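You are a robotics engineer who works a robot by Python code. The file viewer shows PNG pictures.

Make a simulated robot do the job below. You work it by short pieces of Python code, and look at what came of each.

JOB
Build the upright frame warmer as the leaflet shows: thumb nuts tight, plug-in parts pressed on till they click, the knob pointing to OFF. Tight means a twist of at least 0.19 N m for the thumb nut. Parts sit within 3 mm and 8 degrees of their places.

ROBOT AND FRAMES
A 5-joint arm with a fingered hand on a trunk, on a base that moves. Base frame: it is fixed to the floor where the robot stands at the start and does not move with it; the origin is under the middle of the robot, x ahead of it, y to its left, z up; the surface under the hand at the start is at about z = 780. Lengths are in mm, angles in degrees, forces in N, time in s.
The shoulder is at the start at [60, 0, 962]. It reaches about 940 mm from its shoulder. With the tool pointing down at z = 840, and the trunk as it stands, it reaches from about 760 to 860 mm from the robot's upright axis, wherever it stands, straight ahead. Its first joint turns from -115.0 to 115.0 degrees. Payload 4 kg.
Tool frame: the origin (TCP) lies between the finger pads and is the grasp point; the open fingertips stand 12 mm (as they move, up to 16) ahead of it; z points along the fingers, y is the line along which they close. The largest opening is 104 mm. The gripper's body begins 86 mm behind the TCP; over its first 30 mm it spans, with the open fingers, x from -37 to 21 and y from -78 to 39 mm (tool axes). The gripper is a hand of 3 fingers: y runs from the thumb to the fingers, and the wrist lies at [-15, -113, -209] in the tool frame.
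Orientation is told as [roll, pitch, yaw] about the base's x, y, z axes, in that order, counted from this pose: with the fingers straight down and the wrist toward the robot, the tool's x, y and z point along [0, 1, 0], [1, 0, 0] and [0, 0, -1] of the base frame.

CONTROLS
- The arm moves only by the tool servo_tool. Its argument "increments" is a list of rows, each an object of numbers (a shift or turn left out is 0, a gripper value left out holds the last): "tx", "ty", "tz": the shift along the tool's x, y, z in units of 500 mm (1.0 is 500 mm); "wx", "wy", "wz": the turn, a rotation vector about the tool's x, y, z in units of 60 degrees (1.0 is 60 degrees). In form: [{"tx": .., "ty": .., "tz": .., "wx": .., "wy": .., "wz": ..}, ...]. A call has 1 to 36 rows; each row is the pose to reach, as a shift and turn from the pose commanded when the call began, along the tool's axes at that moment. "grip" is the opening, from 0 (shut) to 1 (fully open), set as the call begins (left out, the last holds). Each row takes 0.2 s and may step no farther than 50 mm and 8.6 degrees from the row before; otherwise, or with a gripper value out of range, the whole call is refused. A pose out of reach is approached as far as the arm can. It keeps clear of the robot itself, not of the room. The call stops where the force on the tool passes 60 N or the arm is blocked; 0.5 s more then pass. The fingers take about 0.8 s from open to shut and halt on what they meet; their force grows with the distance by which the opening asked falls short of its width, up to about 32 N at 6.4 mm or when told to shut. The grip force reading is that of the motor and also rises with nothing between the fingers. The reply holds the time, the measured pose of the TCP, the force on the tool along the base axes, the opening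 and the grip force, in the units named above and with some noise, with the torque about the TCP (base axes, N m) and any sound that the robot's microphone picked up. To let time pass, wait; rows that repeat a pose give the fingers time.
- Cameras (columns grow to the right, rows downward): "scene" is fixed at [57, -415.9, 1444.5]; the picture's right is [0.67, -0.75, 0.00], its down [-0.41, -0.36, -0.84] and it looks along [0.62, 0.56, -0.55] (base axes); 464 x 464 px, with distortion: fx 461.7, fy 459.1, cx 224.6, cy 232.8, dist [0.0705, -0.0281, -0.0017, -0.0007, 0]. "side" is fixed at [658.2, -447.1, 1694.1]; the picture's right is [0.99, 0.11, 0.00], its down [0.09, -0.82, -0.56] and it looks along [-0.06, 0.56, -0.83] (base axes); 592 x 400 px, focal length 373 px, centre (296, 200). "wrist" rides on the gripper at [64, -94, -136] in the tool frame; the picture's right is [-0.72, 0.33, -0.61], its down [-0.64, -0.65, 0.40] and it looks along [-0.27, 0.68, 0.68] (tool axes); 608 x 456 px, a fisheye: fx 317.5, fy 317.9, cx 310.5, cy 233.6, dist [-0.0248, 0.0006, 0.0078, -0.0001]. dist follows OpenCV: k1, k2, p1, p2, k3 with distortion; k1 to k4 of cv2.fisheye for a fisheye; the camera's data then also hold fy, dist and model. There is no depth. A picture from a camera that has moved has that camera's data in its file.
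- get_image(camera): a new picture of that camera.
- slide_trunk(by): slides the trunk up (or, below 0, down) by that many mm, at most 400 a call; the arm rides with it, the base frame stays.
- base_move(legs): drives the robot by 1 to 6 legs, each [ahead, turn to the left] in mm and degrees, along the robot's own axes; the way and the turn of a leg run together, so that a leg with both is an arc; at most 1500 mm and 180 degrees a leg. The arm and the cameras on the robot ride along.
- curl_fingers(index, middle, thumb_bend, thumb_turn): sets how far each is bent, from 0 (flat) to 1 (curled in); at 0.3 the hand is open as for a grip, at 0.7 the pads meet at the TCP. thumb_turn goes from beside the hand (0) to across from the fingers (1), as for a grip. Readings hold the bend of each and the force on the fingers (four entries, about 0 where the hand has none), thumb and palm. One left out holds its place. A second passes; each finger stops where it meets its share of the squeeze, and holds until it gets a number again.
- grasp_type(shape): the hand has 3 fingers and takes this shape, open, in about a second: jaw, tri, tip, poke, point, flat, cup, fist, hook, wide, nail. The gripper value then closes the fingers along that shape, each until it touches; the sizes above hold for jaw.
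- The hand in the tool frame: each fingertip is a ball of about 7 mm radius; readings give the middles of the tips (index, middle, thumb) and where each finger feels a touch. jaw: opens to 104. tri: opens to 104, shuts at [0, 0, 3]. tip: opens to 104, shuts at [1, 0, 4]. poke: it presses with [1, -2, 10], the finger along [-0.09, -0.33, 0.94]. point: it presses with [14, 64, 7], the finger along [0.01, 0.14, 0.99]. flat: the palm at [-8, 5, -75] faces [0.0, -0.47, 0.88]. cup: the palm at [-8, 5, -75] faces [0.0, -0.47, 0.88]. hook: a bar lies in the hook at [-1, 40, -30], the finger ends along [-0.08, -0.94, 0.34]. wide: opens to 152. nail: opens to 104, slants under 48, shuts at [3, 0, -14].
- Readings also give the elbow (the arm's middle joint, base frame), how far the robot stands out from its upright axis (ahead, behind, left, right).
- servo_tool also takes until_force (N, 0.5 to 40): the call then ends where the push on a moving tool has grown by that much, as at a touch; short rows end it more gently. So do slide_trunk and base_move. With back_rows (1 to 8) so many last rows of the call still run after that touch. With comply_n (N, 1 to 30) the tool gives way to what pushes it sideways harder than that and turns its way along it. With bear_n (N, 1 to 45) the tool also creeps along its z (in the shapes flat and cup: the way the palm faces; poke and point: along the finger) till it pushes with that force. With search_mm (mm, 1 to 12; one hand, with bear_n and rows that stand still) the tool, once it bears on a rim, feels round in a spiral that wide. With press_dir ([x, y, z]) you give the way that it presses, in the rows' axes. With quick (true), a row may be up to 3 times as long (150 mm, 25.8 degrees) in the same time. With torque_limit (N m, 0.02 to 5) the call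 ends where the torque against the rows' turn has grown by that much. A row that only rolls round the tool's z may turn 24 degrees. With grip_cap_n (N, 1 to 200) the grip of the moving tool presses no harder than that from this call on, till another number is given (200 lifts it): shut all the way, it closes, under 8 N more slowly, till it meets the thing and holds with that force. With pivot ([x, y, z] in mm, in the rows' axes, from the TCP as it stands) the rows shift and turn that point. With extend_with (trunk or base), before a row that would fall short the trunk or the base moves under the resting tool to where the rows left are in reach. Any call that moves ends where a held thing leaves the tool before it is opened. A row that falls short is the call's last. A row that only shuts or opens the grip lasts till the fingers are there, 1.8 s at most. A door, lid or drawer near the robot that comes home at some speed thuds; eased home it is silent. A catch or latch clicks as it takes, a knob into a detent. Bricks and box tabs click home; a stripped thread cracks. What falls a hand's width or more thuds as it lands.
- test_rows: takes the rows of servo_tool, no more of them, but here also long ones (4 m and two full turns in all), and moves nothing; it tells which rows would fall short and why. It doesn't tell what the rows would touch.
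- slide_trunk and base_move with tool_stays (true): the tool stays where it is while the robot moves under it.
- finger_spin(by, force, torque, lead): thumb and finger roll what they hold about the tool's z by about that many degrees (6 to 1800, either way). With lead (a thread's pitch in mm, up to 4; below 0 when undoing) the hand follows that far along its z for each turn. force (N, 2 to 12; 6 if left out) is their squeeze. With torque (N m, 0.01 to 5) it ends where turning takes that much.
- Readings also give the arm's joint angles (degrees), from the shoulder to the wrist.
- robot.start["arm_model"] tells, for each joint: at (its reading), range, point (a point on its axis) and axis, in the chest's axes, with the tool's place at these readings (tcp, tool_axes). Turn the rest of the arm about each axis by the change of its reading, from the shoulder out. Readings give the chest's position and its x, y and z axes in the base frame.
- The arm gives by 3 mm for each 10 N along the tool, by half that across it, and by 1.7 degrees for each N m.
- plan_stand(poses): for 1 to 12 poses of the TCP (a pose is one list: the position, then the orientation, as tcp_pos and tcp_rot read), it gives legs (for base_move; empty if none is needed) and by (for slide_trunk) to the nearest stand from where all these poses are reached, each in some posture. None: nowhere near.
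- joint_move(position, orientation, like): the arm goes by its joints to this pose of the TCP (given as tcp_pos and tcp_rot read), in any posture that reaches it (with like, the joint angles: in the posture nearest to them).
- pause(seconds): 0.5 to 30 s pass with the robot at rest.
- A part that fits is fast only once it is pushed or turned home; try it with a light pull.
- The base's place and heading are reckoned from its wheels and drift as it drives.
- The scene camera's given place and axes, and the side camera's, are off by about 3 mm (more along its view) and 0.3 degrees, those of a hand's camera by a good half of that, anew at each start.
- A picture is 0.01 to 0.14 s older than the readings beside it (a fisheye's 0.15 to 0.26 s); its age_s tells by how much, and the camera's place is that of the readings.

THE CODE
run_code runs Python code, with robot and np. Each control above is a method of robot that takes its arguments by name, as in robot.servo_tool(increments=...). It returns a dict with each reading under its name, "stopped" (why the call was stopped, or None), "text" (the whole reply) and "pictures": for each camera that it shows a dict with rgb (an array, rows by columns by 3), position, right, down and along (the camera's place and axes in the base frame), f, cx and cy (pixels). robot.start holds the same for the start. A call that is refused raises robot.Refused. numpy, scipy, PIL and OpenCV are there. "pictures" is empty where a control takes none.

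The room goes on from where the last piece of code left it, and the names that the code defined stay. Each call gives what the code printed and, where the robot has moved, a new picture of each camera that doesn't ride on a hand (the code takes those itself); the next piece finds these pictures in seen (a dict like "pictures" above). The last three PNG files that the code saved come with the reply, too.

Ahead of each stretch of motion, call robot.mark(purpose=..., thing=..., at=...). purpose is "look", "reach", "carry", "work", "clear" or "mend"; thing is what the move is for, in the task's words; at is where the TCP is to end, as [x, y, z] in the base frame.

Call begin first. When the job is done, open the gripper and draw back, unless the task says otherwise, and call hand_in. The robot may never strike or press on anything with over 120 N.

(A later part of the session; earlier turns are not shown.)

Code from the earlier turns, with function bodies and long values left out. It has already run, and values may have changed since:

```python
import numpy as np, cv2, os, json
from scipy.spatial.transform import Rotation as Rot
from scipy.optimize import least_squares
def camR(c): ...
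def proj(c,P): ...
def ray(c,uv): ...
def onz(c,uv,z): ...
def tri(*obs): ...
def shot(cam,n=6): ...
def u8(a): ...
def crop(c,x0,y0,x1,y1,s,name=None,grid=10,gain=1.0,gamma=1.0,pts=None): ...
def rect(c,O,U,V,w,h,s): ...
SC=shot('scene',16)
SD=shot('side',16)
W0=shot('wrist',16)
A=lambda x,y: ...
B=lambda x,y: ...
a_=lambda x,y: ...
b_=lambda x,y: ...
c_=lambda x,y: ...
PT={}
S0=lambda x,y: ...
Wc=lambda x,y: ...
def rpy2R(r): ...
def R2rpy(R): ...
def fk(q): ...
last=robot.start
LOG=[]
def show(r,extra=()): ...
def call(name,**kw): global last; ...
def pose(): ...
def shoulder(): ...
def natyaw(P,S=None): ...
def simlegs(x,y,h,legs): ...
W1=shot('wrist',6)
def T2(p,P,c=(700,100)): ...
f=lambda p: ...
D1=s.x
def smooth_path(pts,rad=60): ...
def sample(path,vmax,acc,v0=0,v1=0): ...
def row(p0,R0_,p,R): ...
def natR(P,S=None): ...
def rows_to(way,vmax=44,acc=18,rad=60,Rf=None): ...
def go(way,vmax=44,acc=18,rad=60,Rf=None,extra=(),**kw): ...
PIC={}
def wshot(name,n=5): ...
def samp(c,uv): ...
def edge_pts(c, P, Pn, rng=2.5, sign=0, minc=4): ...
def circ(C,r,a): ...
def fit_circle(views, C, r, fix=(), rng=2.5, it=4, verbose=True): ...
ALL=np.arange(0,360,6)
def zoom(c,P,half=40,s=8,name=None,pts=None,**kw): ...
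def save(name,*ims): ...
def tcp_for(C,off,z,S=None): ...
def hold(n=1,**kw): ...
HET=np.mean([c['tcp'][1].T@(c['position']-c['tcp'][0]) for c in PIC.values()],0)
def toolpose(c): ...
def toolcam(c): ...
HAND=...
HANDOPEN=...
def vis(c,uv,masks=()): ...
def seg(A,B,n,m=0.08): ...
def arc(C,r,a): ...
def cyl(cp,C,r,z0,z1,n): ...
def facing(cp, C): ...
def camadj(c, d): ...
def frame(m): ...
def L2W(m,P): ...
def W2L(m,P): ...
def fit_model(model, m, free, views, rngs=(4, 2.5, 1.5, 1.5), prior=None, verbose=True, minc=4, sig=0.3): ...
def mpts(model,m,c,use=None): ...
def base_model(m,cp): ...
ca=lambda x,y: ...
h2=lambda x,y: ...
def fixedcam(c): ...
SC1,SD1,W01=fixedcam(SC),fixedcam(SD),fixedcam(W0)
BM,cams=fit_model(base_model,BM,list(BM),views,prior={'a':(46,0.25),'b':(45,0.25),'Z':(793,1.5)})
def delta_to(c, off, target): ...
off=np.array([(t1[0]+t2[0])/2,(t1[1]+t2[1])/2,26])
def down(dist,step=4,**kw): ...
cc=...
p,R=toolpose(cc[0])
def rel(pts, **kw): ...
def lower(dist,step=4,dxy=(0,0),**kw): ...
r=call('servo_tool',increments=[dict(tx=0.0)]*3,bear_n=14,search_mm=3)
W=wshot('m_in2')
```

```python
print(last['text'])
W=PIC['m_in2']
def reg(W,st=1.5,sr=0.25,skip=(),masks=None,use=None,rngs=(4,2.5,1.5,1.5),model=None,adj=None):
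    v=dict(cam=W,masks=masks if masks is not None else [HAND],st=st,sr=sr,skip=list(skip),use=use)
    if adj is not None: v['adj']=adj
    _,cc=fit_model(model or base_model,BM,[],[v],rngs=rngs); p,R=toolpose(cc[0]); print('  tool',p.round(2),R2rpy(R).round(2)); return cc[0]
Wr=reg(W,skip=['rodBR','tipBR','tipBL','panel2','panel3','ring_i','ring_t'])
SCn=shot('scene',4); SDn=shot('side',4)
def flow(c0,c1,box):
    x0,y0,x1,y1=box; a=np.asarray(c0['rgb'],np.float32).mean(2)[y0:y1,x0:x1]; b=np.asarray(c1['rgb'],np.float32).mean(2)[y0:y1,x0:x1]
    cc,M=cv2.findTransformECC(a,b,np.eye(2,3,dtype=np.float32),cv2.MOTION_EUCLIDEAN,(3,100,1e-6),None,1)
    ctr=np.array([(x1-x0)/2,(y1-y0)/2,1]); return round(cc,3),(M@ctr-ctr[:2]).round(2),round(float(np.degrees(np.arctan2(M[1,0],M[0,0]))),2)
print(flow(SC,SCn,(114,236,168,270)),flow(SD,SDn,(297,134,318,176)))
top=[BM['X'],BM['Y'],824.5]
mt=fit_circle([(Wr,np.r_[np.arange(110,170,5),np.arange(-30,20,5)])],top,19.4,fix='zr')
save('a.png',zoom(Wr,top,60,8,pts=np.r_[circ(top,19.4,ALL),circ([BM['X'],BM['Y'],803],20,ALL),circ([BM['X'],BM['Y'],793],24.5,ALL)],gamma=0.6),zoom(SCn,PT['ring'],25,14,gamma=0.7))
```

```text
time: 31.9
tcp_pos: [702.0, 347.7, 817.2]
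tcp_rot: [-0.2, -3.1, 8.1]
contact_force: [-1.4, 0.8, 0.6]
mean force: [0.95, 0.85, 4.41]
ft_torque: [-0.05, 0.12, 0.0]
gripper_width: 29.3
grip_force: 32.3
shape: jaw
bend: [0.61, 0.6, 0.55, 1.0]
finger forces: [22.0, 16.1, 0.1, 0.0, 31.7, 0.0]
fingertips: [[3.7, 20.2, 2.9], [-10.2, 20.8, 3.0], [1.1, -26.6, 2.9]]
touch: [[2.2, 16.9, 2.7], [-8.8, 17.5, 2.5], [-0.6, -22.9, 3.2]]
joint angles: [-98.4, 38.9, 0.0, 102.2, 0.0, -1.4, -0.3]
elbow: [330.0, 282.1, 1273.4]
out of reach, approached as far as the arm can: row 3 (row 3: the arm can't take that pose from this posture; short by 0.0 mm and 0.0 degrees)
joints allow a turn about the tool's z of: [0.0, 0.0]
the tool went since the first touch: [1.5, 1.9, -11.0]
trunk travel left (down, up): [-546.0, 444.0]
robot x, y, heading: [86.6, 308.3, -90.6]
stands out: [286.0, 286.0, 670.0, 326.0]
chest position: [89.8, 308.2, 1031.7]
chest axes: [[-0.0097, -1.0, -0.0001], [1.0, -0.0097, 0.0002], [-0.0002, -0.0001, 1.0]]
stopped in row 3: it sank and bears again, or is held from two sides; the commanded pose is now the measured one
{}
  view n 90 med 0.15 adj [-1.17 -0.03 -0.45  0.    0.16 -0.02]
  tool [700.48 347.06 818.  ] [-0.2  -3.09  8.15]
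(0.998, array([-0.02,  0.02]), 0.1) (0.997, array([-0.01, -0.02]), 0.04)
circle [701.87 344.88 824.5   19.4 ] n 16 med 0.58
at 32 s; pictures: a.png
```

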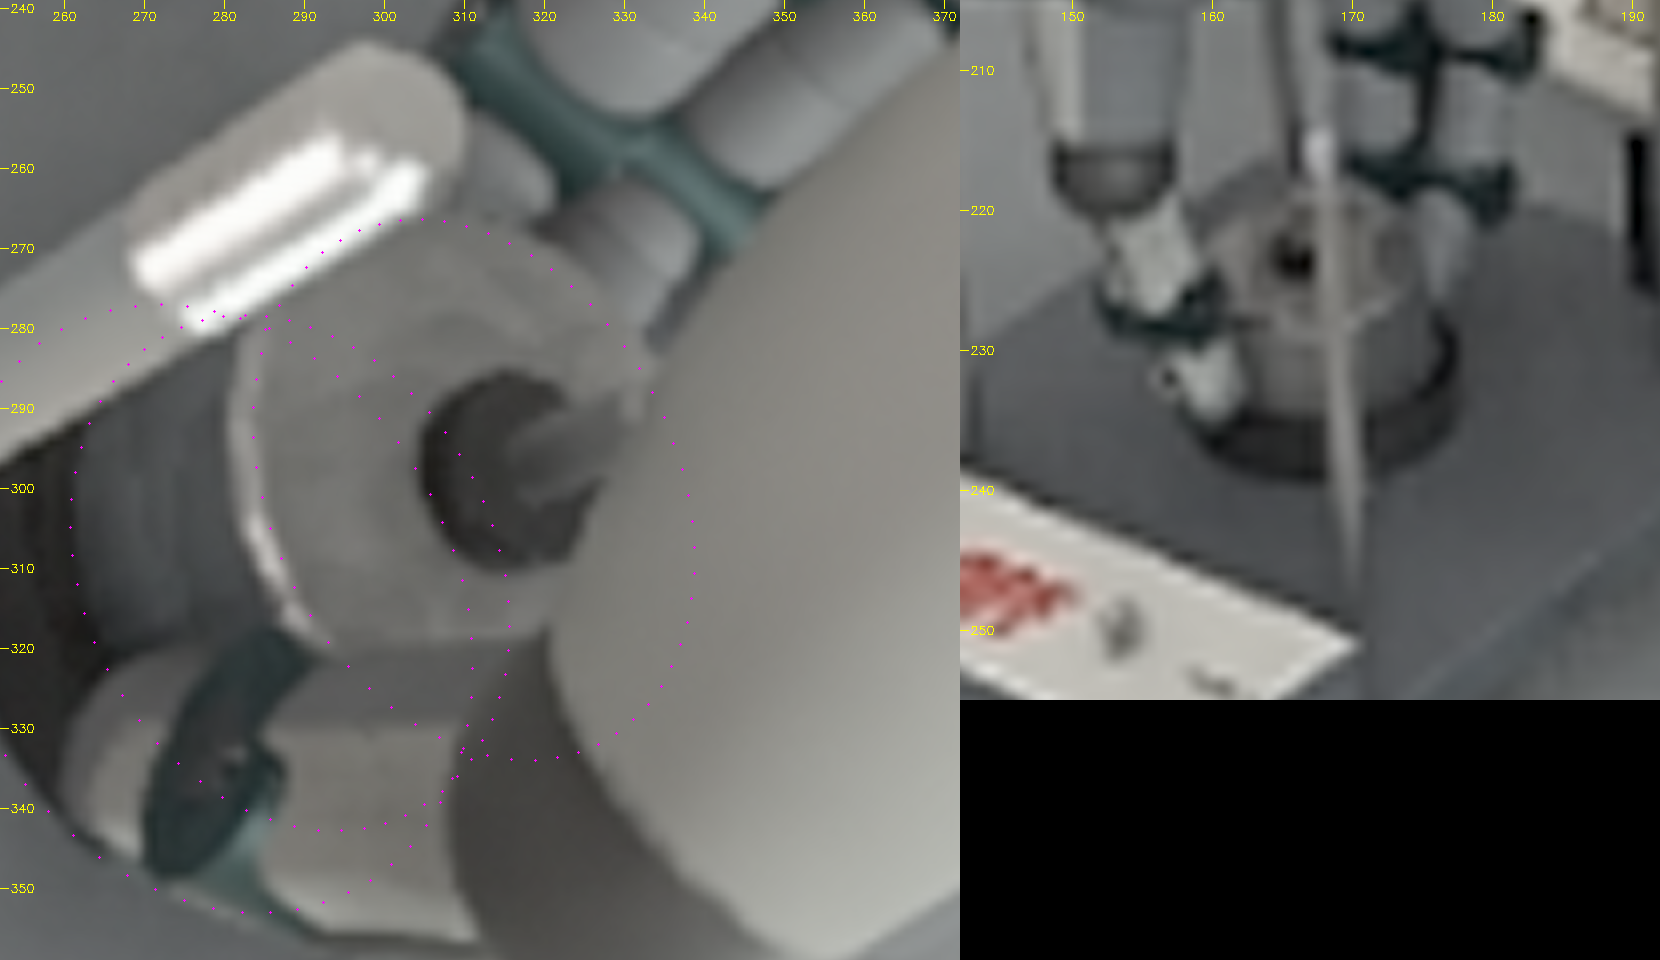

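```python
r=lower(12,2,until_force=25,extra=['fingertips'])
```

```text
stopped=None | time=33.4 | tcp_pos=[700.4, 345.8, 816.2] | tcp_rot=[-0.1, -3.8, 7.9] | contact_force=[-5.9, 0.6, 24.6] | ft_torque=[-0.08, 0.24, -0.04] | gripper_width=28.6 | grip_force=32.2 | fingertips=[[7.8, 18.5, 3.0], [-10.2, 20.8, 3.0], [-0.3, -26.6, 3.1]]
   > touch: [[4.2, 15.8, 3.3], [-9.1, 18.9, 5.8], [-1.2, -22.8, 3.4]]
   > joints allow a turn about the tool's z of: [0.0, 0.0]
at 33 s; pictures: scene, side
```

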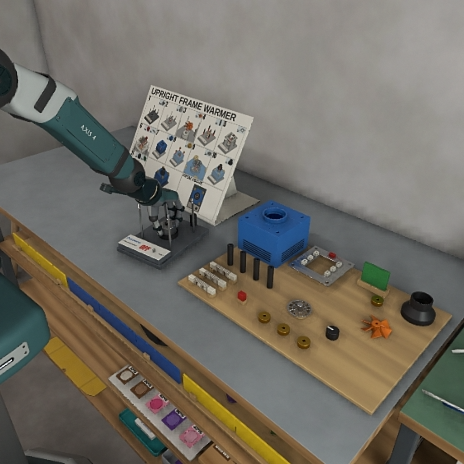

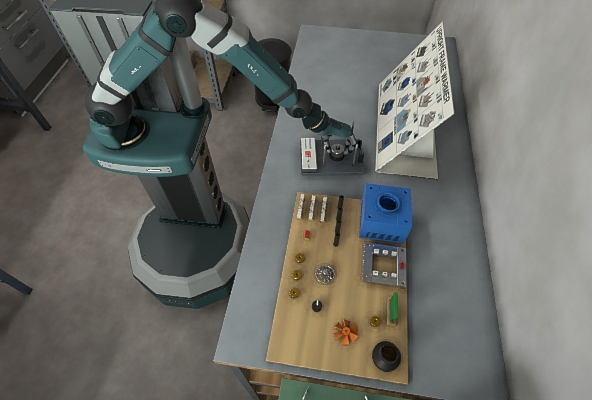

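```python
FAN=T2(D1,PT['fan']); print(FAN)
save('a.png',zoom(PIC['m_low'],FAN,60,7),zoom(PIC['m_hover'],FAN,45,9))
save('b.png',zoom(SC1,FAN,20,18),zoom(W1,FAN,22,16),zoom(PIC['m_carry'],FAN,15,20))
fh=fit_circle([(PIC['m_low'],np.arange(-130,40,6)),(PIC['m_hover'],np.arange(-130,40,6))],FAN,8.5)
```

```text
[ 746.22591114 -206.23982186  799.56164305]
circle [ 748.45 -208.34  797.55    8.51] n 54 med 0.37
at 33 s; pictures: a.png
```

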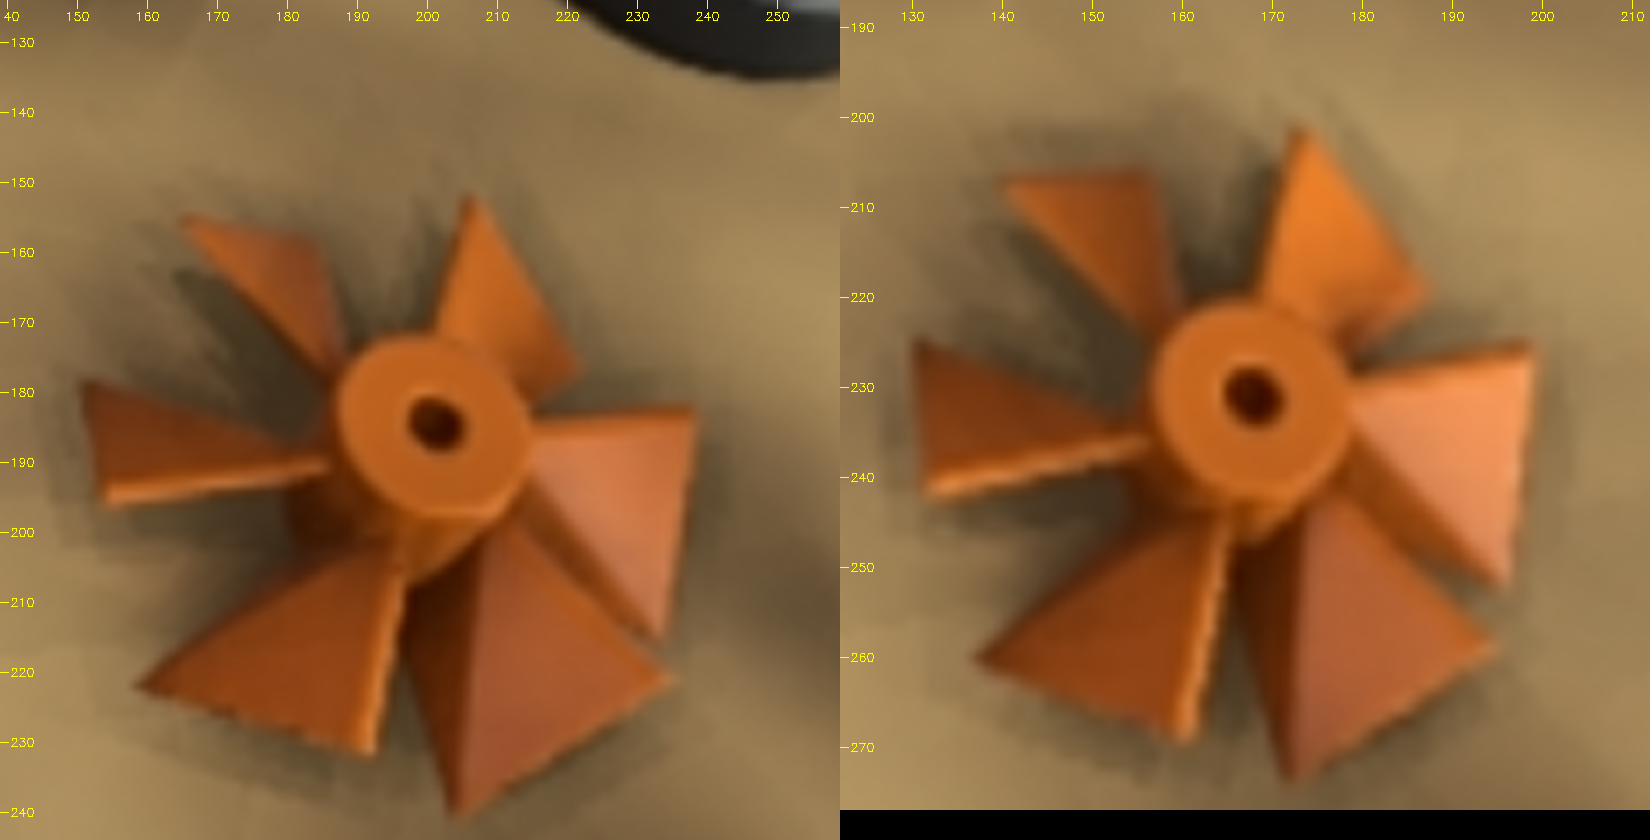

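```python
Lc=lambda x,y:(139+x/7,124+y/7); Rc=lambda x,y:(122+(x-840)/9,187+y/9)
tops=[((470,195),(1302,126)),((695,405),(1533,342)),((675,680),(1497,648)),((368,756),(1187,743)),((105,500),(928,492)),((178,215),(997,178))]
lows=[((582,368),(1434,292)),((663,645),(1505,588)),((455,822),(1293,785)),((133,688),(970,658)),((78,378),(912,338)),((312,240),(1148,170))]
cl,ch=PIC['m_low'],PIC['m_hover']
def f(p):
    x,y,zh,r1,t1,z1,r2,t2,z2=p[:9]; out=[]; c1=camadj(cl,np.r_[p[9:12],0,0,0]); c2=camadj(ch,np.r_[p[12:15],0,0,0])
    for i in range(6):
        for (r,t,z),o in (((r1,t1,z1),tops[i]),((r2,t2,z2),lows[i])):
            P=circ([x,y,z],r,np.array([t-60*i]))[0]; out+=[proj(c1,P)-Lc(*o[0]),proj(c2,P)-Rc(*o[1])]
    out+=[3*(proj(c1,[x,y,zh])-Lc(436,423)),3*(proj(c2,[x,y,zh])-Rc(1253,396)),3*(proj(W1,[x,y,zh])-(85.2,167.4))*0.3,p[9:]/0.8*0.4]
    return np.concatenate(out)
s=least_squares(f,[747,-207,799,30,0,796,30,-30,787,0,0,0,0,0,0]); print(s.x.round(2),np.abs(s.fun).mean()); FANP=s.x
x,y,zh=s.x[:3]
for uv in [(328,465),(403,540)]:
    # blade root top: where the ray meets the hub's wall
    d=ray(cl,Lc(*uv)); o=cl['position']; t=np.linspace(150,300,3000); P=o+t[:,None]*d; i=np.argmax(np.hypot(P[:,0]-x,P[:,1]-y)<8.5); print(P[i].round(1))
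print(natyaw([x,y]),np.hypot(x-shoulder()[0],y-shoulder()[1]))
```

```text
[ 7.4697e+02 -2.0675e+02  7.9920e+02  2.9820e+01 -1.3960e+01  7.9535e+02
  2.9840e+01 -5.1350e+01  7.8393e+02  3.3000e-01  5.4000e-01  2.1000e-01
 -4.1000e-01 -4.0000e-02 -3.3000e-01] 0.21004825758127865
[ 744.  -198.8  794.9]
[ 738.5 -205.9  793.1]
-35.708690643552465 800.1438546474421
at 33 s; pictures: none, as the robot has not moved
```

```python
pol=lambda r,t,z:np.array([r*np.cos(np.radians(t)),r*np.sin(np.radians(t)),z])
pts=[]
for k in range(-2,3):
    V=np.array([pol(8.5,-9+60*k,794.5),pol(29.8,-14+60*k,795.3),pol(29.8,-51.3+60*k,785),pol(8.5,-45+60*k,785)])
    for tri_ in ((0,1,2),(0,2,3)):
        for a in np.linspace(0,1,50):
            for b in np.linspace(0,1-a,max(2,int(50*(1-a)))): pts.append(V[tri_[0]]*a+V[tri_[1]]*b+V[tri_[2]]*(1-a-b))
pts=np.array(pts)
for r in (22,18,15.5,14):
    out=[]
    for t in range(-30,-61,-4):
        c=pol(r,t,0); d2=((pts[:,:2]-c[:2])**2).sum(1); m=d2<49; out.append((t,round((pts[m,2]+np.sqrt(49-d2[m])).max(),1)))
    print(r,[(t,float(z)) for t,z in out])
def leanR(P,delta,S=None):
    # pinch line level, turned by delta from the arm's plane; the lean about it keeps the pose reachable
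    S=shoulder() if S is None else S
    lam=np.arcsin(-0.7536*np.tan(np.radians(delta)))
    Rl=rpy2R([0,0,delta])@Rot.from_rotvec([0,lam,0]).as_matrix()
    w=Rl@np.array([-15,-113,-209.]); d=np.asarray(P,float)[:2]-S[:2]
    az=np.arctan2(d[1],d[0])+np.arcsin(w[1]/np.linalg.norm(d))
    return Rot.from_rotvec([0,0,az]).as_matrix()@Rl
R=leanR(FANP[:3],-10); print(R2rpy(R),R@np.array([0,.6018,.7986]),np.degrees(np.arctan2(*(R@np.array([0,.6018,.7986]))[1::-1])),R[:,2])
p0,Rc=pose()
for z in (801,860): print(robot.test_rows(increments=[row(p0,Rc,np.array([747,-206.7,z]),R)])['text'])
```

```text
22 [(-30, 799.5), (-34, 798.6), (-38, 797.8), (-42, 797.0), (-46, 796.2), (-50, 795.5), (-54, 794.8), (-58, 798.9)]
18 [(-30, 799.9), (-34, 799.2), (-38, 798.5), (-42, 797.9), (-46, 797.2), (-50, 796.6), (-54, 798.9), (-58, 800.2)]
15.5 [(-30, 800.1), (-34, 799.5), (-38, 798.9), (-42, 798.4), (-46, 797.8), (-50, 798.7), (-54, 799.8), (-58, 800.6)]
14 [(-30, 800.2), (-34, 799.7), (-38, 799.2), (-42, 798.7), (-46, 798.3), (-50, 799.5), (-54, 800.3), (-58, 800.9)]
[  7.63604911   0.         -46.23649869] [ 0.49289349 -0.36122053 -0.79151812] -36.23609230653383 [ 0.09596608  0.09191088 -0.99113213]
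every row is in reach
fingertips at the last pose, as now bent (base frame): [[768.0, -214.0, 788.0], [757.0, -227.0, 786.0], [731.0, -186.0, 787.0]]
every row is in reach
fingertips at the last pose, as now bent (base frame): [[768.0, -214.0, 847.0], [757.0, -227.0, 845.0], [731.0, -185.0, 846.0]]
at 33 s; pictures: scene, side
```

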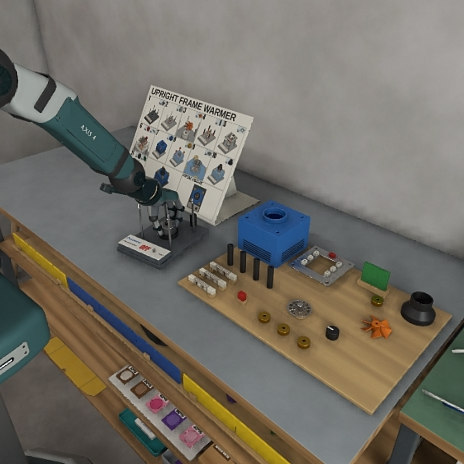

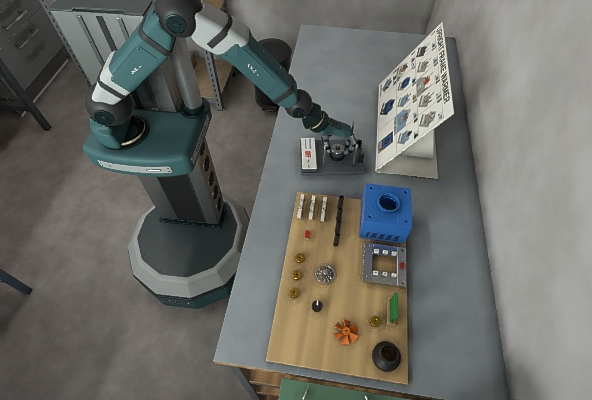

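```python
robot.mark(purpose='clear',thing='motor',at=[698,340,935])
rel([[0,0,5],[0,0,10.5]])
hold(1,grip=0.56)
p,_=pose()
r=go([[p[0]-1,p[1],935]],vmax=36,acc=16)
W=wshot('m_done'); Wr=reg(W,masks=[HANDOPEN],skip=['ring_i','ring_t','rodBR','tipBR'])
crop(Wr,100,150,380,440,4.5,'a.png',gamma=0.6,pts=mpts(base_model,BM,Wr))
```

```text
stopped=None | time=34.0 | tcp_pos=[701.0, 346.0, 817.6] | tcp_rot=[-0.1, -3.3, 8.0] | contact_force=[-1.5, 1.6, 5.2] | ft_torque=[-0.05, 0.13, -0.05] | gripper_width=28.4 | grip_force=32.0
   > touch: [[5.3, 16.1, 3.5], [-9.5, 18.1, 3.9], [-0.9, -22.8, 3.5]]
   > joints allow a turn about the tool's z of: [0.0, 0.0]
stopped=None | time=36.0 | tcp_pos=[701.2, 345.9, 817.4] | tcp_rot=[-0.1, -3.3, 8.0] | contact_force=[0.6, -1.1, 0.1] | ft_torque=[0.0, 0.01, 0.02] | gripper_width=58.0 | grip_force=0.1 | fingertips=[[6.1, 36.0, 3.5], [-10.8, 36.0, 4.1], [0.6, -37.7, 3.0]] | finger forces=[0.0, 0.0, 0.0, 0.0, 0.0, 0.1]
   > mean force: [-0.25, 0.0, -0.49]
   > joints allow a turn about the tool's z of: [0.0, 0.0]
stopped=None | time=37.6 | tcp_pos=[701.1, 347.5, 932.7] | tcp_rot=[0.0, -0.2, 7.7] | contact_force=[-0.5, 0.2, 0.0] | ft_torque=[0.0, 0.0, 0.0] | gripper_width=58.0 | grip_force=0.0
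   > joints allow a turn about the tool's z of: [0.0, 0.0]
m_done hand-eye [  62.53  -94.81 -136.43]
{}
  view n 125 med 0.16 adj [-0.65  1.08 -3.39  0.03 -0.03 -0.08]
  tool [699.99 346.89 930.43] [ 0.11 -0.3   7.74]
at 38 s; pictures: scene, side, a.png
```

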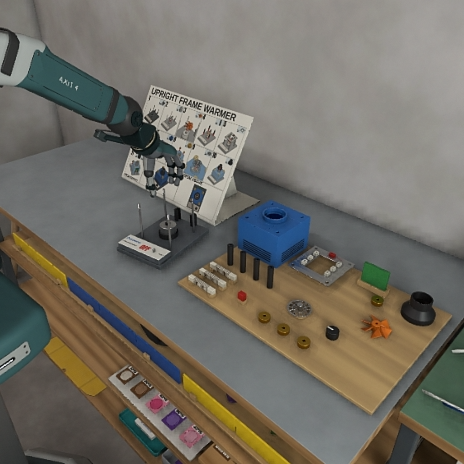

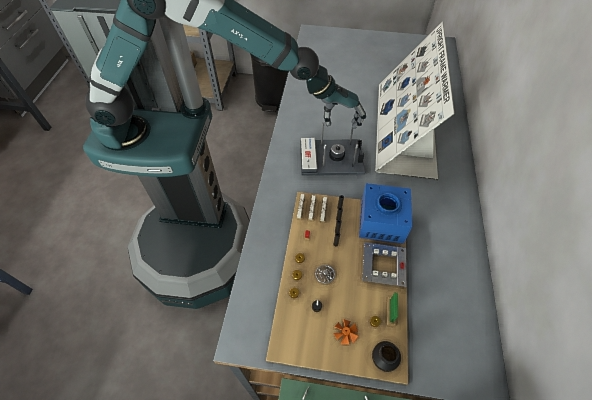

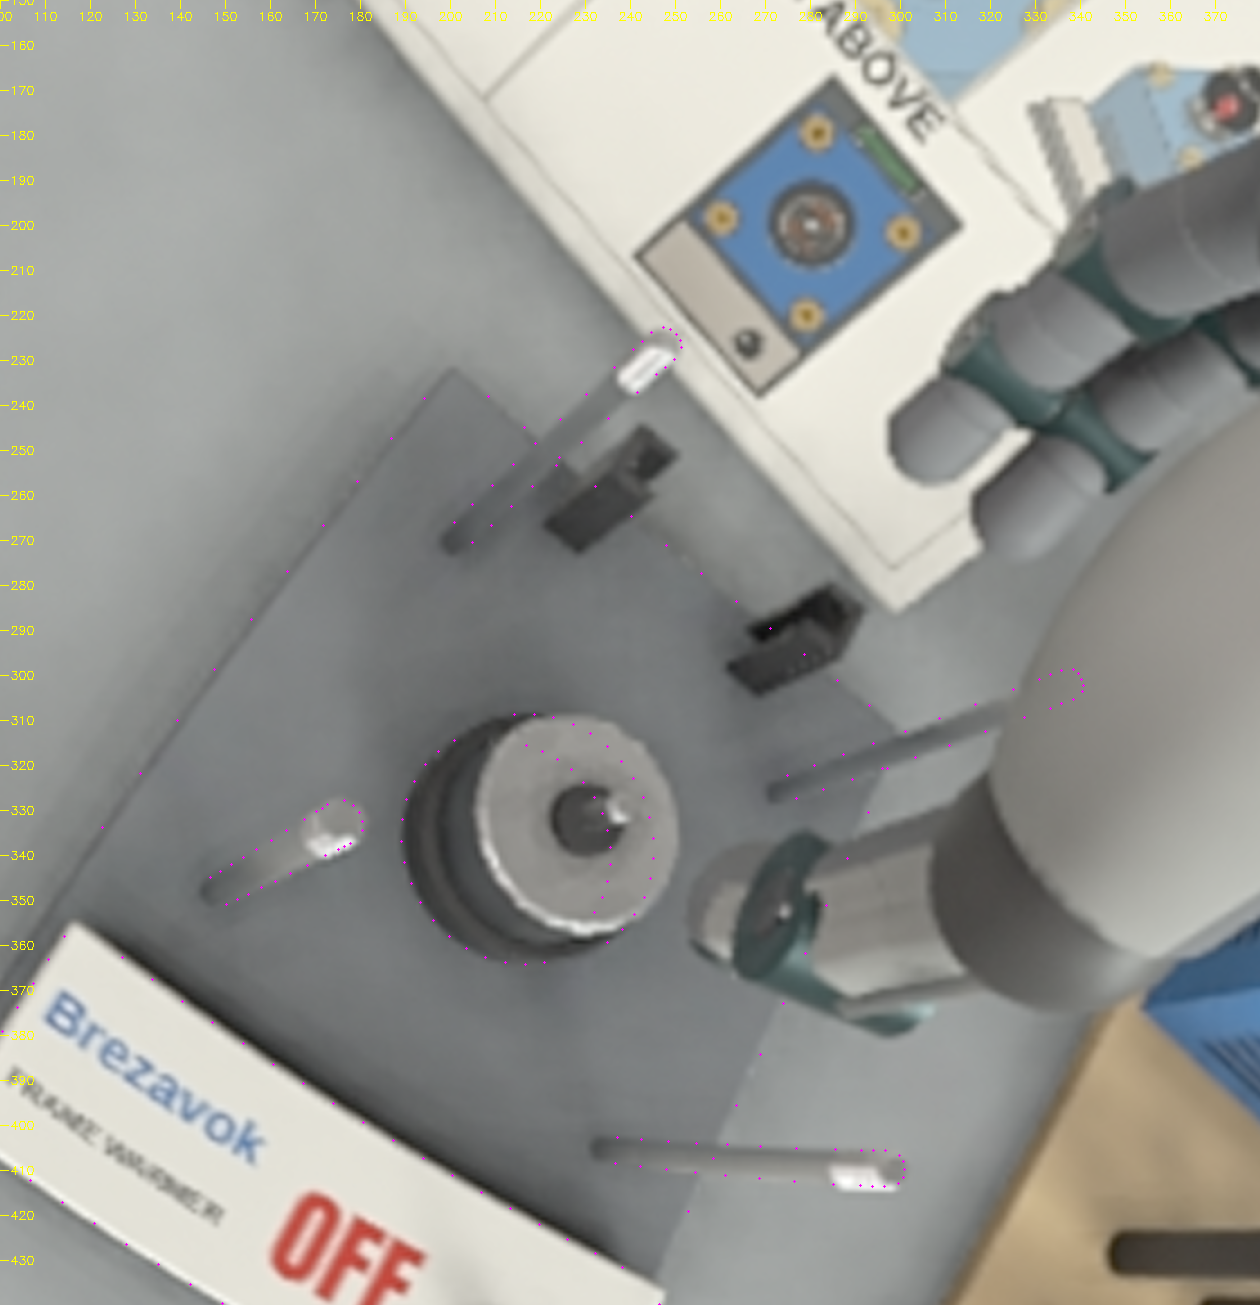

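```python
W2=shot('wrist',5); W2['tcp']=pose(); print(W2['age_s'],W2['position'],W['position'],flow(W,W2,(100,330,250,440)))
Wr=reg(W2,masks=[HANDOPEN],skip=['ring_i','ring_t','rodBR','tipBR'])
def motor_model(m,cp):
    E={}; f=facing(cp,(0,0))
    E['top']=arc([0,0,0],m['r'],f+180+np.arange(-85,86,10))
    for j,e in enumerate(cyl(cp,(0,0),m['r'],-16,-2,6)): E[f'side{j}']=e
    E['boss_t']=arc([0,0,m['bh']],m['br'],f+180+np.r_[-90,-75,-60,-45,45,60,75,90]); E['boss_b']=arc([0,0,0],m['br'],f+np.arange(-80,81,16))
    return E
MM=dict(X=700.3,Y=342,Z=824.5,yaw=0,r=20,br=6.5,bh=3)
MM,_=fit_model(motor_model,MM,['X','Y','Z','r','br','bh'],[dict(cam=Wr)],prior={'Z':(824.5,1)})
save('a.png',zoom(Wr,[700,342,825],35,12,pts=np.r_[mpts(motor_model,MM,Wr),[[MM['X'],MM['Y'],z] for z in (828,832,836,840,844)]]),zoom(PIC['m_low'],[672.7,-253.6,820],35,12,pts=[[672.7,-253.6,z] for z in (816.3,820,824,828,832,836)]))
```

```text
0.187 [ 598.3  396.7 1068.8] [ 598.3  396.7 1068.8] (1.0, array([-0., -0.]), -0.0)
{}
  view n 126 med 0.15 adj [-0.62  1.05 -3.47  0.04 -0.02 -0.08]
  tool [700.02 346.86 930.34] [ 0.12 -0.29  7.75]
{'X': '700.77±0.48', 'Y': '341.49±0.29', 'Z': '824.50±1.00', 'r': '20.38±0.18', 'br': '6.60±0.21', 'bh': '4.55±1.36'}
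  view n 49 med 0.14 adj [0. 0. 0. 0. 0. 0.]
at 38 s; pictures: a.png
```

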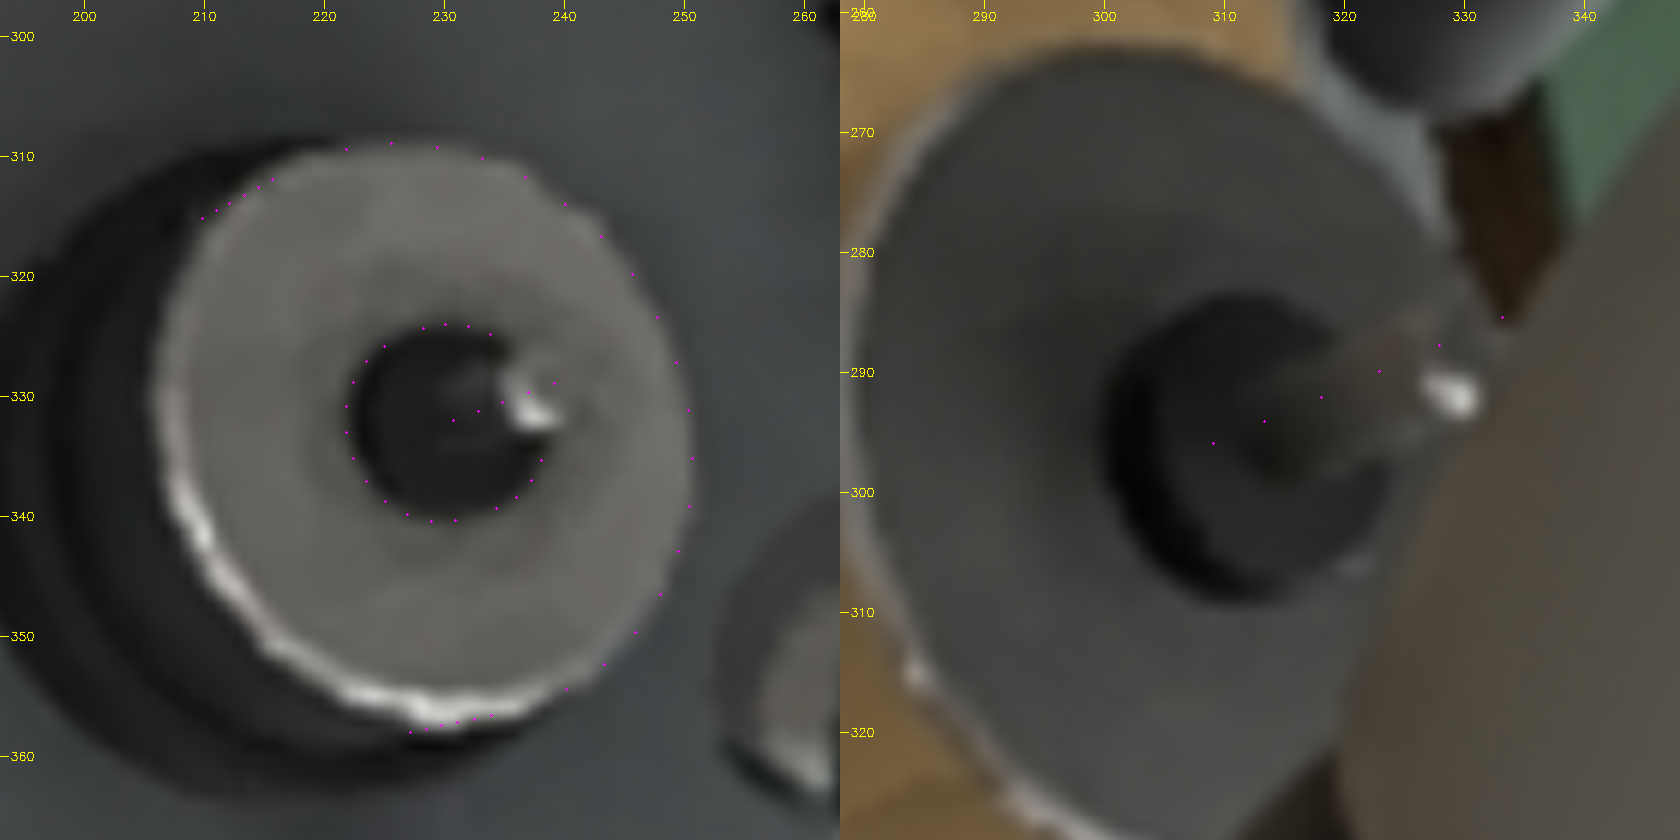

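```python
def go(way,vmax=44,acc=18,rad=60,Rf=None,extra=(),settle=2,**kw):
    rows=rows_to(way,vmax,acc,rad,Rf); rows=rows+[rows[-1]]*settle
    r=call('servo_tool',increments=rows,**kw); show(r,extra); return r
robot.mark(purpose='reach',thing='fan',at=[747,-207,802])
r=call('grasp_type',shape='tip'); show(r,['fingertips','bend'])
RF=lambda P:leanR(P,-8)
Fh=np.array([FANP[0],FANP[1],835])
r=go([[735,-170,915],Fh],Rf=RF,grip=0.27,extra=['fingertips','bend','joint angles'])
W=wshot('f_hover'); crop(W,0,0,608,456,2,'a.png',grid=50)
p,R=toolpose(W); tips=p+W['tips']@R.T
crop(W,220,220,370,370,7,'b.png',pts=np.r_[tips,[FANP[:3]]])
```

```text
stopped=None | time=38.5 | tcp_pos=[701.3, 347.5, 932.3] | tcp_rot=[0.0, -0.1, 7.7] | contact_force=[-0.2, 0.1, 0.0] | ft_torque=[0.02, 0.02, -0.01] | gripper_width=95.0 | grip_force=0.0 | fingertips=[[0.5, 55.7, 3.2], [-9.1, -3.6, -45.4], [0.5, -59.6, 1.7]] | bend=[0.31, 0.92, 0.34, 0.98]
stopped=None | time=42.2 | tcp_pos=[746.5, -206.3, 836.6] | tcp_rot=[5.9, 0.2, -44.2] | contact_force=[0.1, 0.3, 0.0] | ft_torque=[0.01, -0.01, 0.0] | gripper_width=29.1 | grip_force=0.0 | fingertips=[[0.4, 21.0, 3.9], [-9.1, -3.6, -47.5], [-0.7, -22.0, 2.8]] | bend=[0.59, 0.93, 0.59, 1.0] | joint angles=[-54.3, 70.1, 0.0, 37.0, 0.0, 35.6, 10.0]
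   > mean force: [0.3, 0.18, -0.21]
   > joints allow a turn about the tool's z of: [0.0, 0.0]
f_hover hand-eye [  64.3   -92.72 -136.39]
at 42 s; pictures: scene, side, a.png, b.png
```

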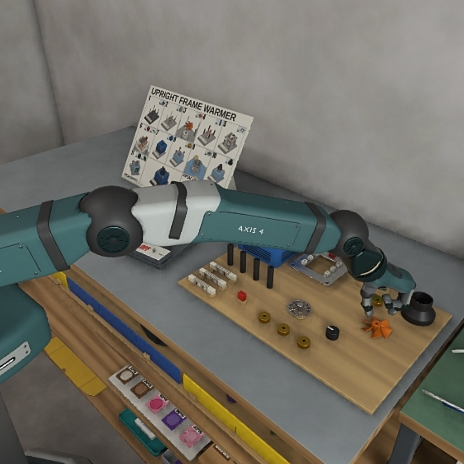

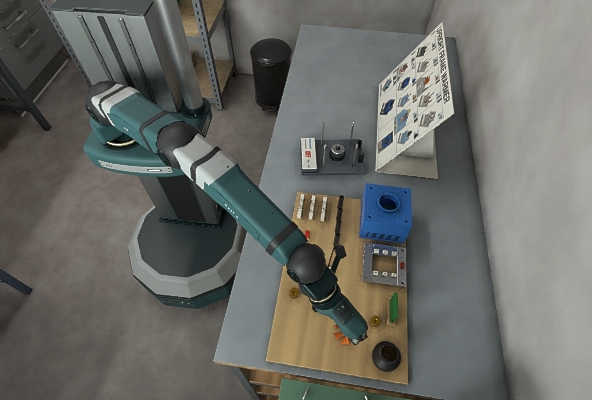

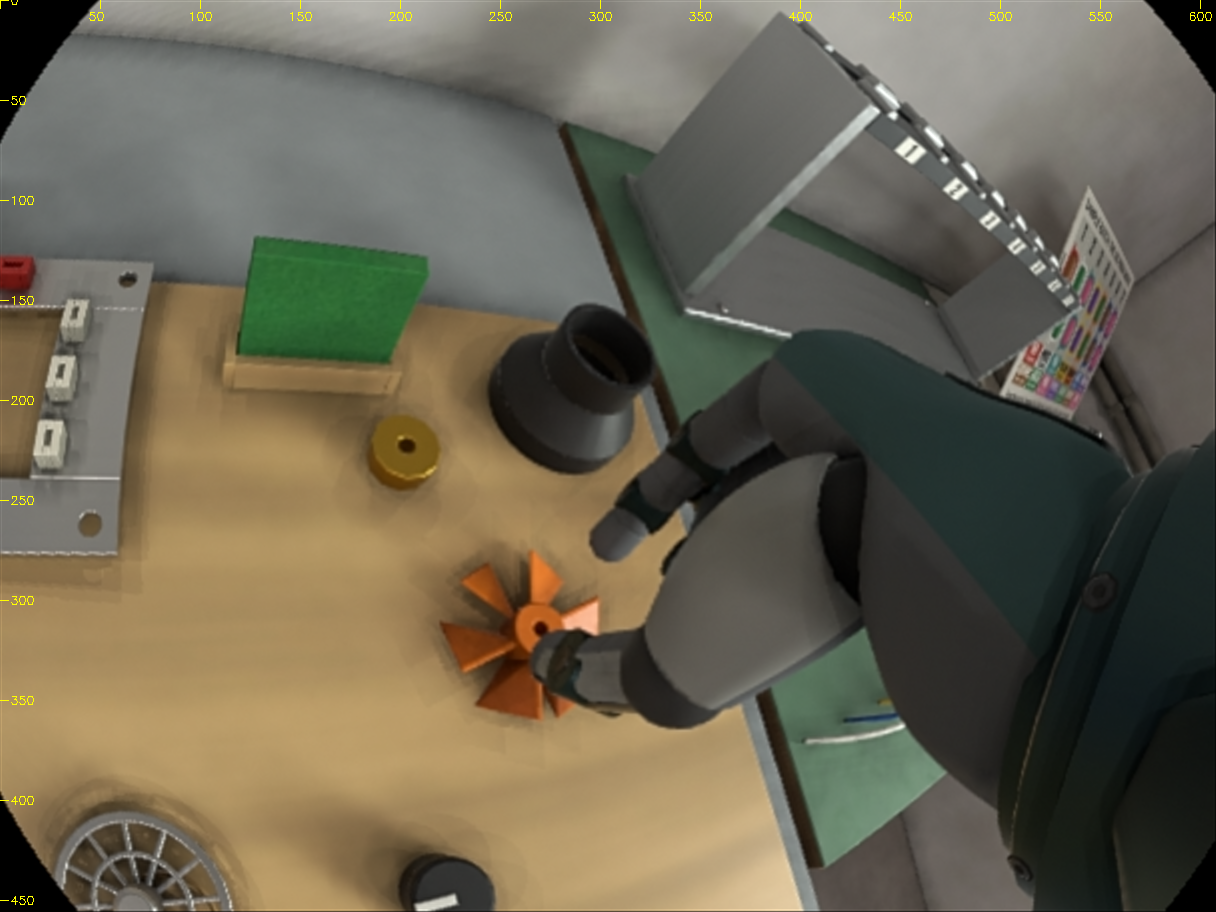

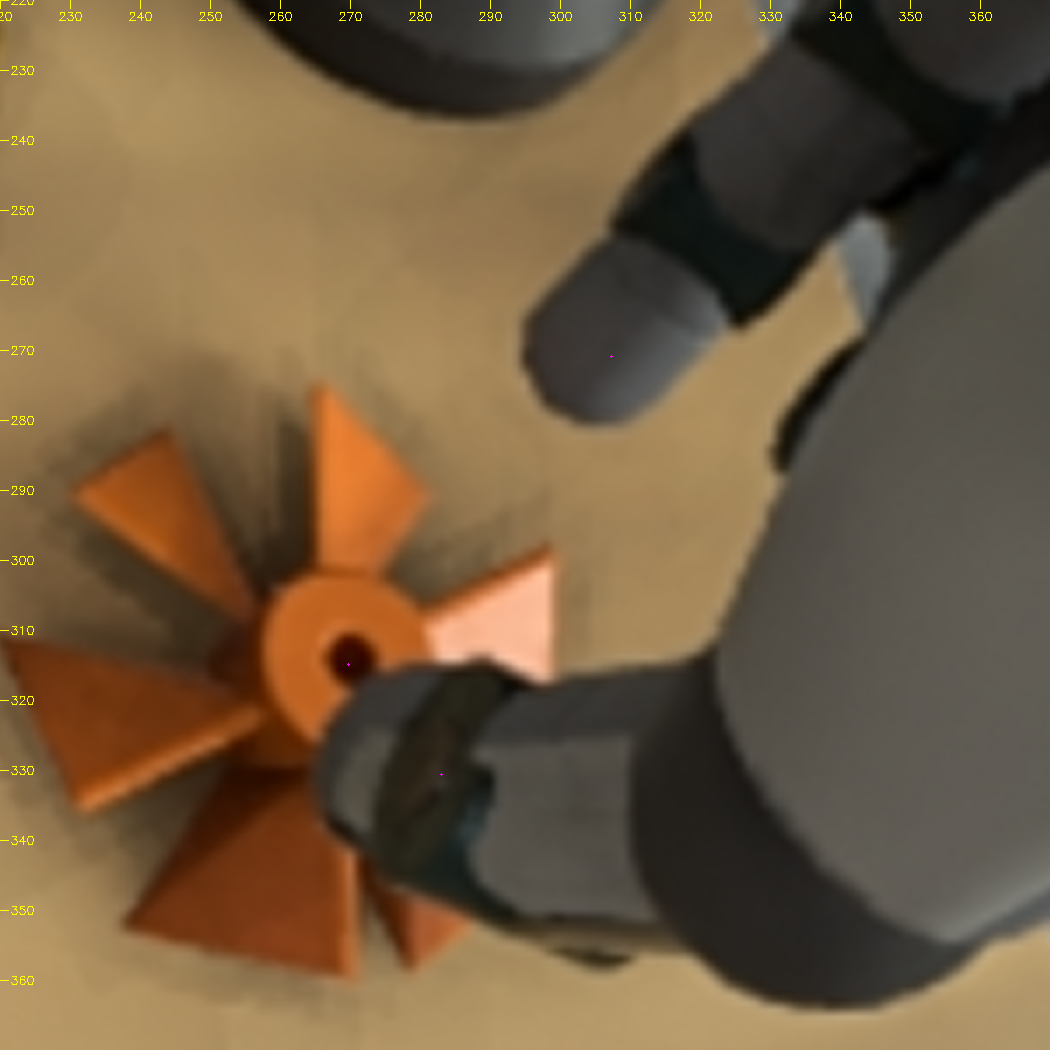

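```python
def sphere_edge(cp,C,r,angs,axis=np.array([0,0,1.])):
    d=C-cp; L=np.linalg.norm(d); d=d/L; u=axis-d*(axis@d); u/=np.linalg.norm(u); v=np.cross(d,u); k=r/L
    f=lambda a:C-d*r*k+r*np.sqrt(1-k*k)*(np.cos(np.radians(a))[:,None]*u+np.sin(np.radians(a))[:,None]*v)
    return f(angs),f(angs+1)
def fit_tip(c,C0,angs=np.arange(-75,76,7.5),r=7,freer=False):
    TC=toolcam(c); C=np.array(C0,float); d=(C-HET)/np.linalg.norm(C-HET); u=np.cross(d,[0,0,1]); u/=np.linalg.norm(u); v=np.cross(d,u); p=np.array([0,0,r],float)
    for rng in (6,4,2,1.5):
        P,Pn=sphere_edge(HET,C+p[0]*u+p[1]*v,p[2],angs); e,n,ok=edge_pts(TC,P,Pn,rng)
        f=lambda q:np.r_[((proj(TC,sphere_edge(HET,C+q[0]*u+q[1]*v,q[2],angs)[0])-e)*n).sum(1)[ok],(q[2]-r)*(0.1 if freer else 50)]
        s=least_squares(f,p,loss='soft_l1',f_scale=0.2); p=s.x
    return p[0]*u+p[1]*v,p[2],np.median(np.abs(s.fun)),(u,v)
W0['tips']=np.array(robot.start['fingertips']); W1['tips']=np.array(LOG[1][2]['fingertips'])
A_=[];b_v=[]
for nm,c in [('W0',W0),('W1',W1),('m_hover',PIC['m_hover']),('m_low',PIC['m_low']),('m_done',PIC['m_done']),('f_hover',PIC['f_hover'])]:
    for i in range(3):
        if nm=='f_hover' and i==1: continue
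        o,r_,med,(u,v)=fit_tip(c,c['tips'][i],freer=True); print(nm,i,o.round(2),round(r_,2),round(med,2))
        if med<0.3: A_+=[u,v]; b_v+=[o@u,o@v]
A_=np.array(A_); b_v=np.array(b_v)
sol=np.linalg.solve(A_.T@A_/0.6**2+np.eye(3)/1.7**2,A_.T@b_v/0.6**2); print(sol,(A_@sol-b_v).round(1))
```

```text
W0 0 [0.81 0.19 0.13] 6.86 0.08
W0 1 [-0.49 -0.59  0.39] 8.71 0.38
W0 2 [1.35 2.28 0.06] 6.57 0.24
W1 0 [0.85 0.02 0.34] 6.61 0.14
W1 1 [ 1.4  -0.45  1.26] 6.85 0.09
W1 2 [2.22 1.11 0.76] 5.98 0.52
m_hover 0 [ 1.73 -0.21  0.94] 6.6 0.13
m_hover 1 [1.93 0.37 0.69] 6.48 0.09
m_hover 2 [1.5  0.24 0.62] 7.69 0.27
m_low 0 [ 1.59 -0.09  0.77] 6.77 0.12
m_low 1 [1.48 0.66 0.17] 7.04 0.2
m_low 2 [1.48 0.23 0.61] 7.73 0.27
m_done 0 [ 0.82 -0.08  0.42] 6.79 0.14
m_done 1 [ 0.81 -0.02  0.46] 6.84 0.14
m_done 2 [-3.   -0.91 -1.03] 6.9 0.52
f_hover 0 [1.21 0.09 0.48] 6.6 0.09
f_hover 2 [-1.57  1.49 -1.51] 10.82 0.29
[0.36158658 1.55757911 1.92848242] [ 0.1 -0.4 -1.1 -0.4  0.1 -0.2 -0.   0.9 -0.5  0.8 -0.8  0.3  0.3  0.8
 -0.5  0.5 -0.5 -0.4  0.3  0.8  0.2  0.1  0.4  0.  -0.   0.2  1.5 -3. ]
at 42 s; pictures: none, as the robot has not moved
```

```python
TIPOFF=np.array([1.5,-0.4,0])
W=PIC['f_hover']
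fh=fit_circle([(W,np.arange(-70,140,6))],FANP[:3],8.5,fix='z')
def delta_to(c,off,target,Rf=None):
    Rf=Rf or natR
    p,R=toolpose(c); pm,Rm=c['tcp']
    d=np.asarray(target,float)-(p+R@np.asarray(off,float))
    for _ in range(3):
        Rn=Rf(pm+d)@Rm.T@R
        d=np.asarray(target,float)-(p+Rn@np.asarray(off,float))
    return d
pin=np.array([0,-0.4,3.4])+TIPOFF
d=delta_to(W,pin,[fh[0],fh[1],804],RF); print(d)
p,_=pose(); G=p+d
r=go([[G[0],G[1],G[2]+12],G],vmax=20,acc=10,rad=10,Rf=RF,grip=0.225,settle=0,extra=['fingertips'])
r=lower(10,1.5,until_force=2,extra=['finger forces','fingertips'])
W=wshot('f_low'); p,R=toolpose(W); print(p+R@pin); crop(W,230,230,370,370,7,'b.png',pts=circ(fh,8.5,ALL))
```

```text
circle [ 747.13 -207.38  799.2     9.21] n 35 med 0.11
[ -0.73566226  -2.36143398 -30.128072  ]
stopped=None | time=43.5 | tcp_pos=[747.2, -210.2, 809.2] | tcp_rot=[6.4, -0.5, -44.9] | contact_force=[0.1, 0.3, 5.7] | ft_torque=[0.07, 0.08, -0.03] | gripper_width=23.2 | grip_force=0.2 | fingertips=[[-0.3, 17.9, 4.3], [-9.1, -3.6, -47.5], [0.6, -18.4, 2.1]]
   > touch: [-, -, [-3.5, -18.3, 10.0]]
   > joints allow a turn about the tool's z of: [0.0, 0.0]
stopped=stopped in row 3: the force on the tool changed by as much as was asked; the commanded pose now lies on the row's line, as far along as the tool got | time=44.5 | tcp_pos=[746.6, -209.1, 808.8] | tcp_rot=[6.4, -0.4, -44.6] | contact_force=[-0.2, -0.2, 0.1] | ft_torque=[0.01, 0.05, 0.01] | gripper_width=22.9 | grip_force=0.1 | finger forces=[0.0, 0.0, 0.0, 0.1, 0.4, 0.1] | fingertips=[[-0.3, 17.9, 4.3], [-9.1, -3.6, -47.5], [-0.7, -22.4, 3.3]]
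   > touch: [-, -, [-5.5, -25.0, 12.7]]
   > joints allow a turn about the tool's z of: [0.0, 0.0]
   > stopped in row 3: the force on the tool changed by as much as was asked; the commanded pose now lies on the row's line, as far along as the tool got
f_low hand-eye [  64.1   -94.3  -136.37]
[ 746.39798699 -207.20799543  806.44636732]
at 45 s; pictures: scene, side, b.png
```

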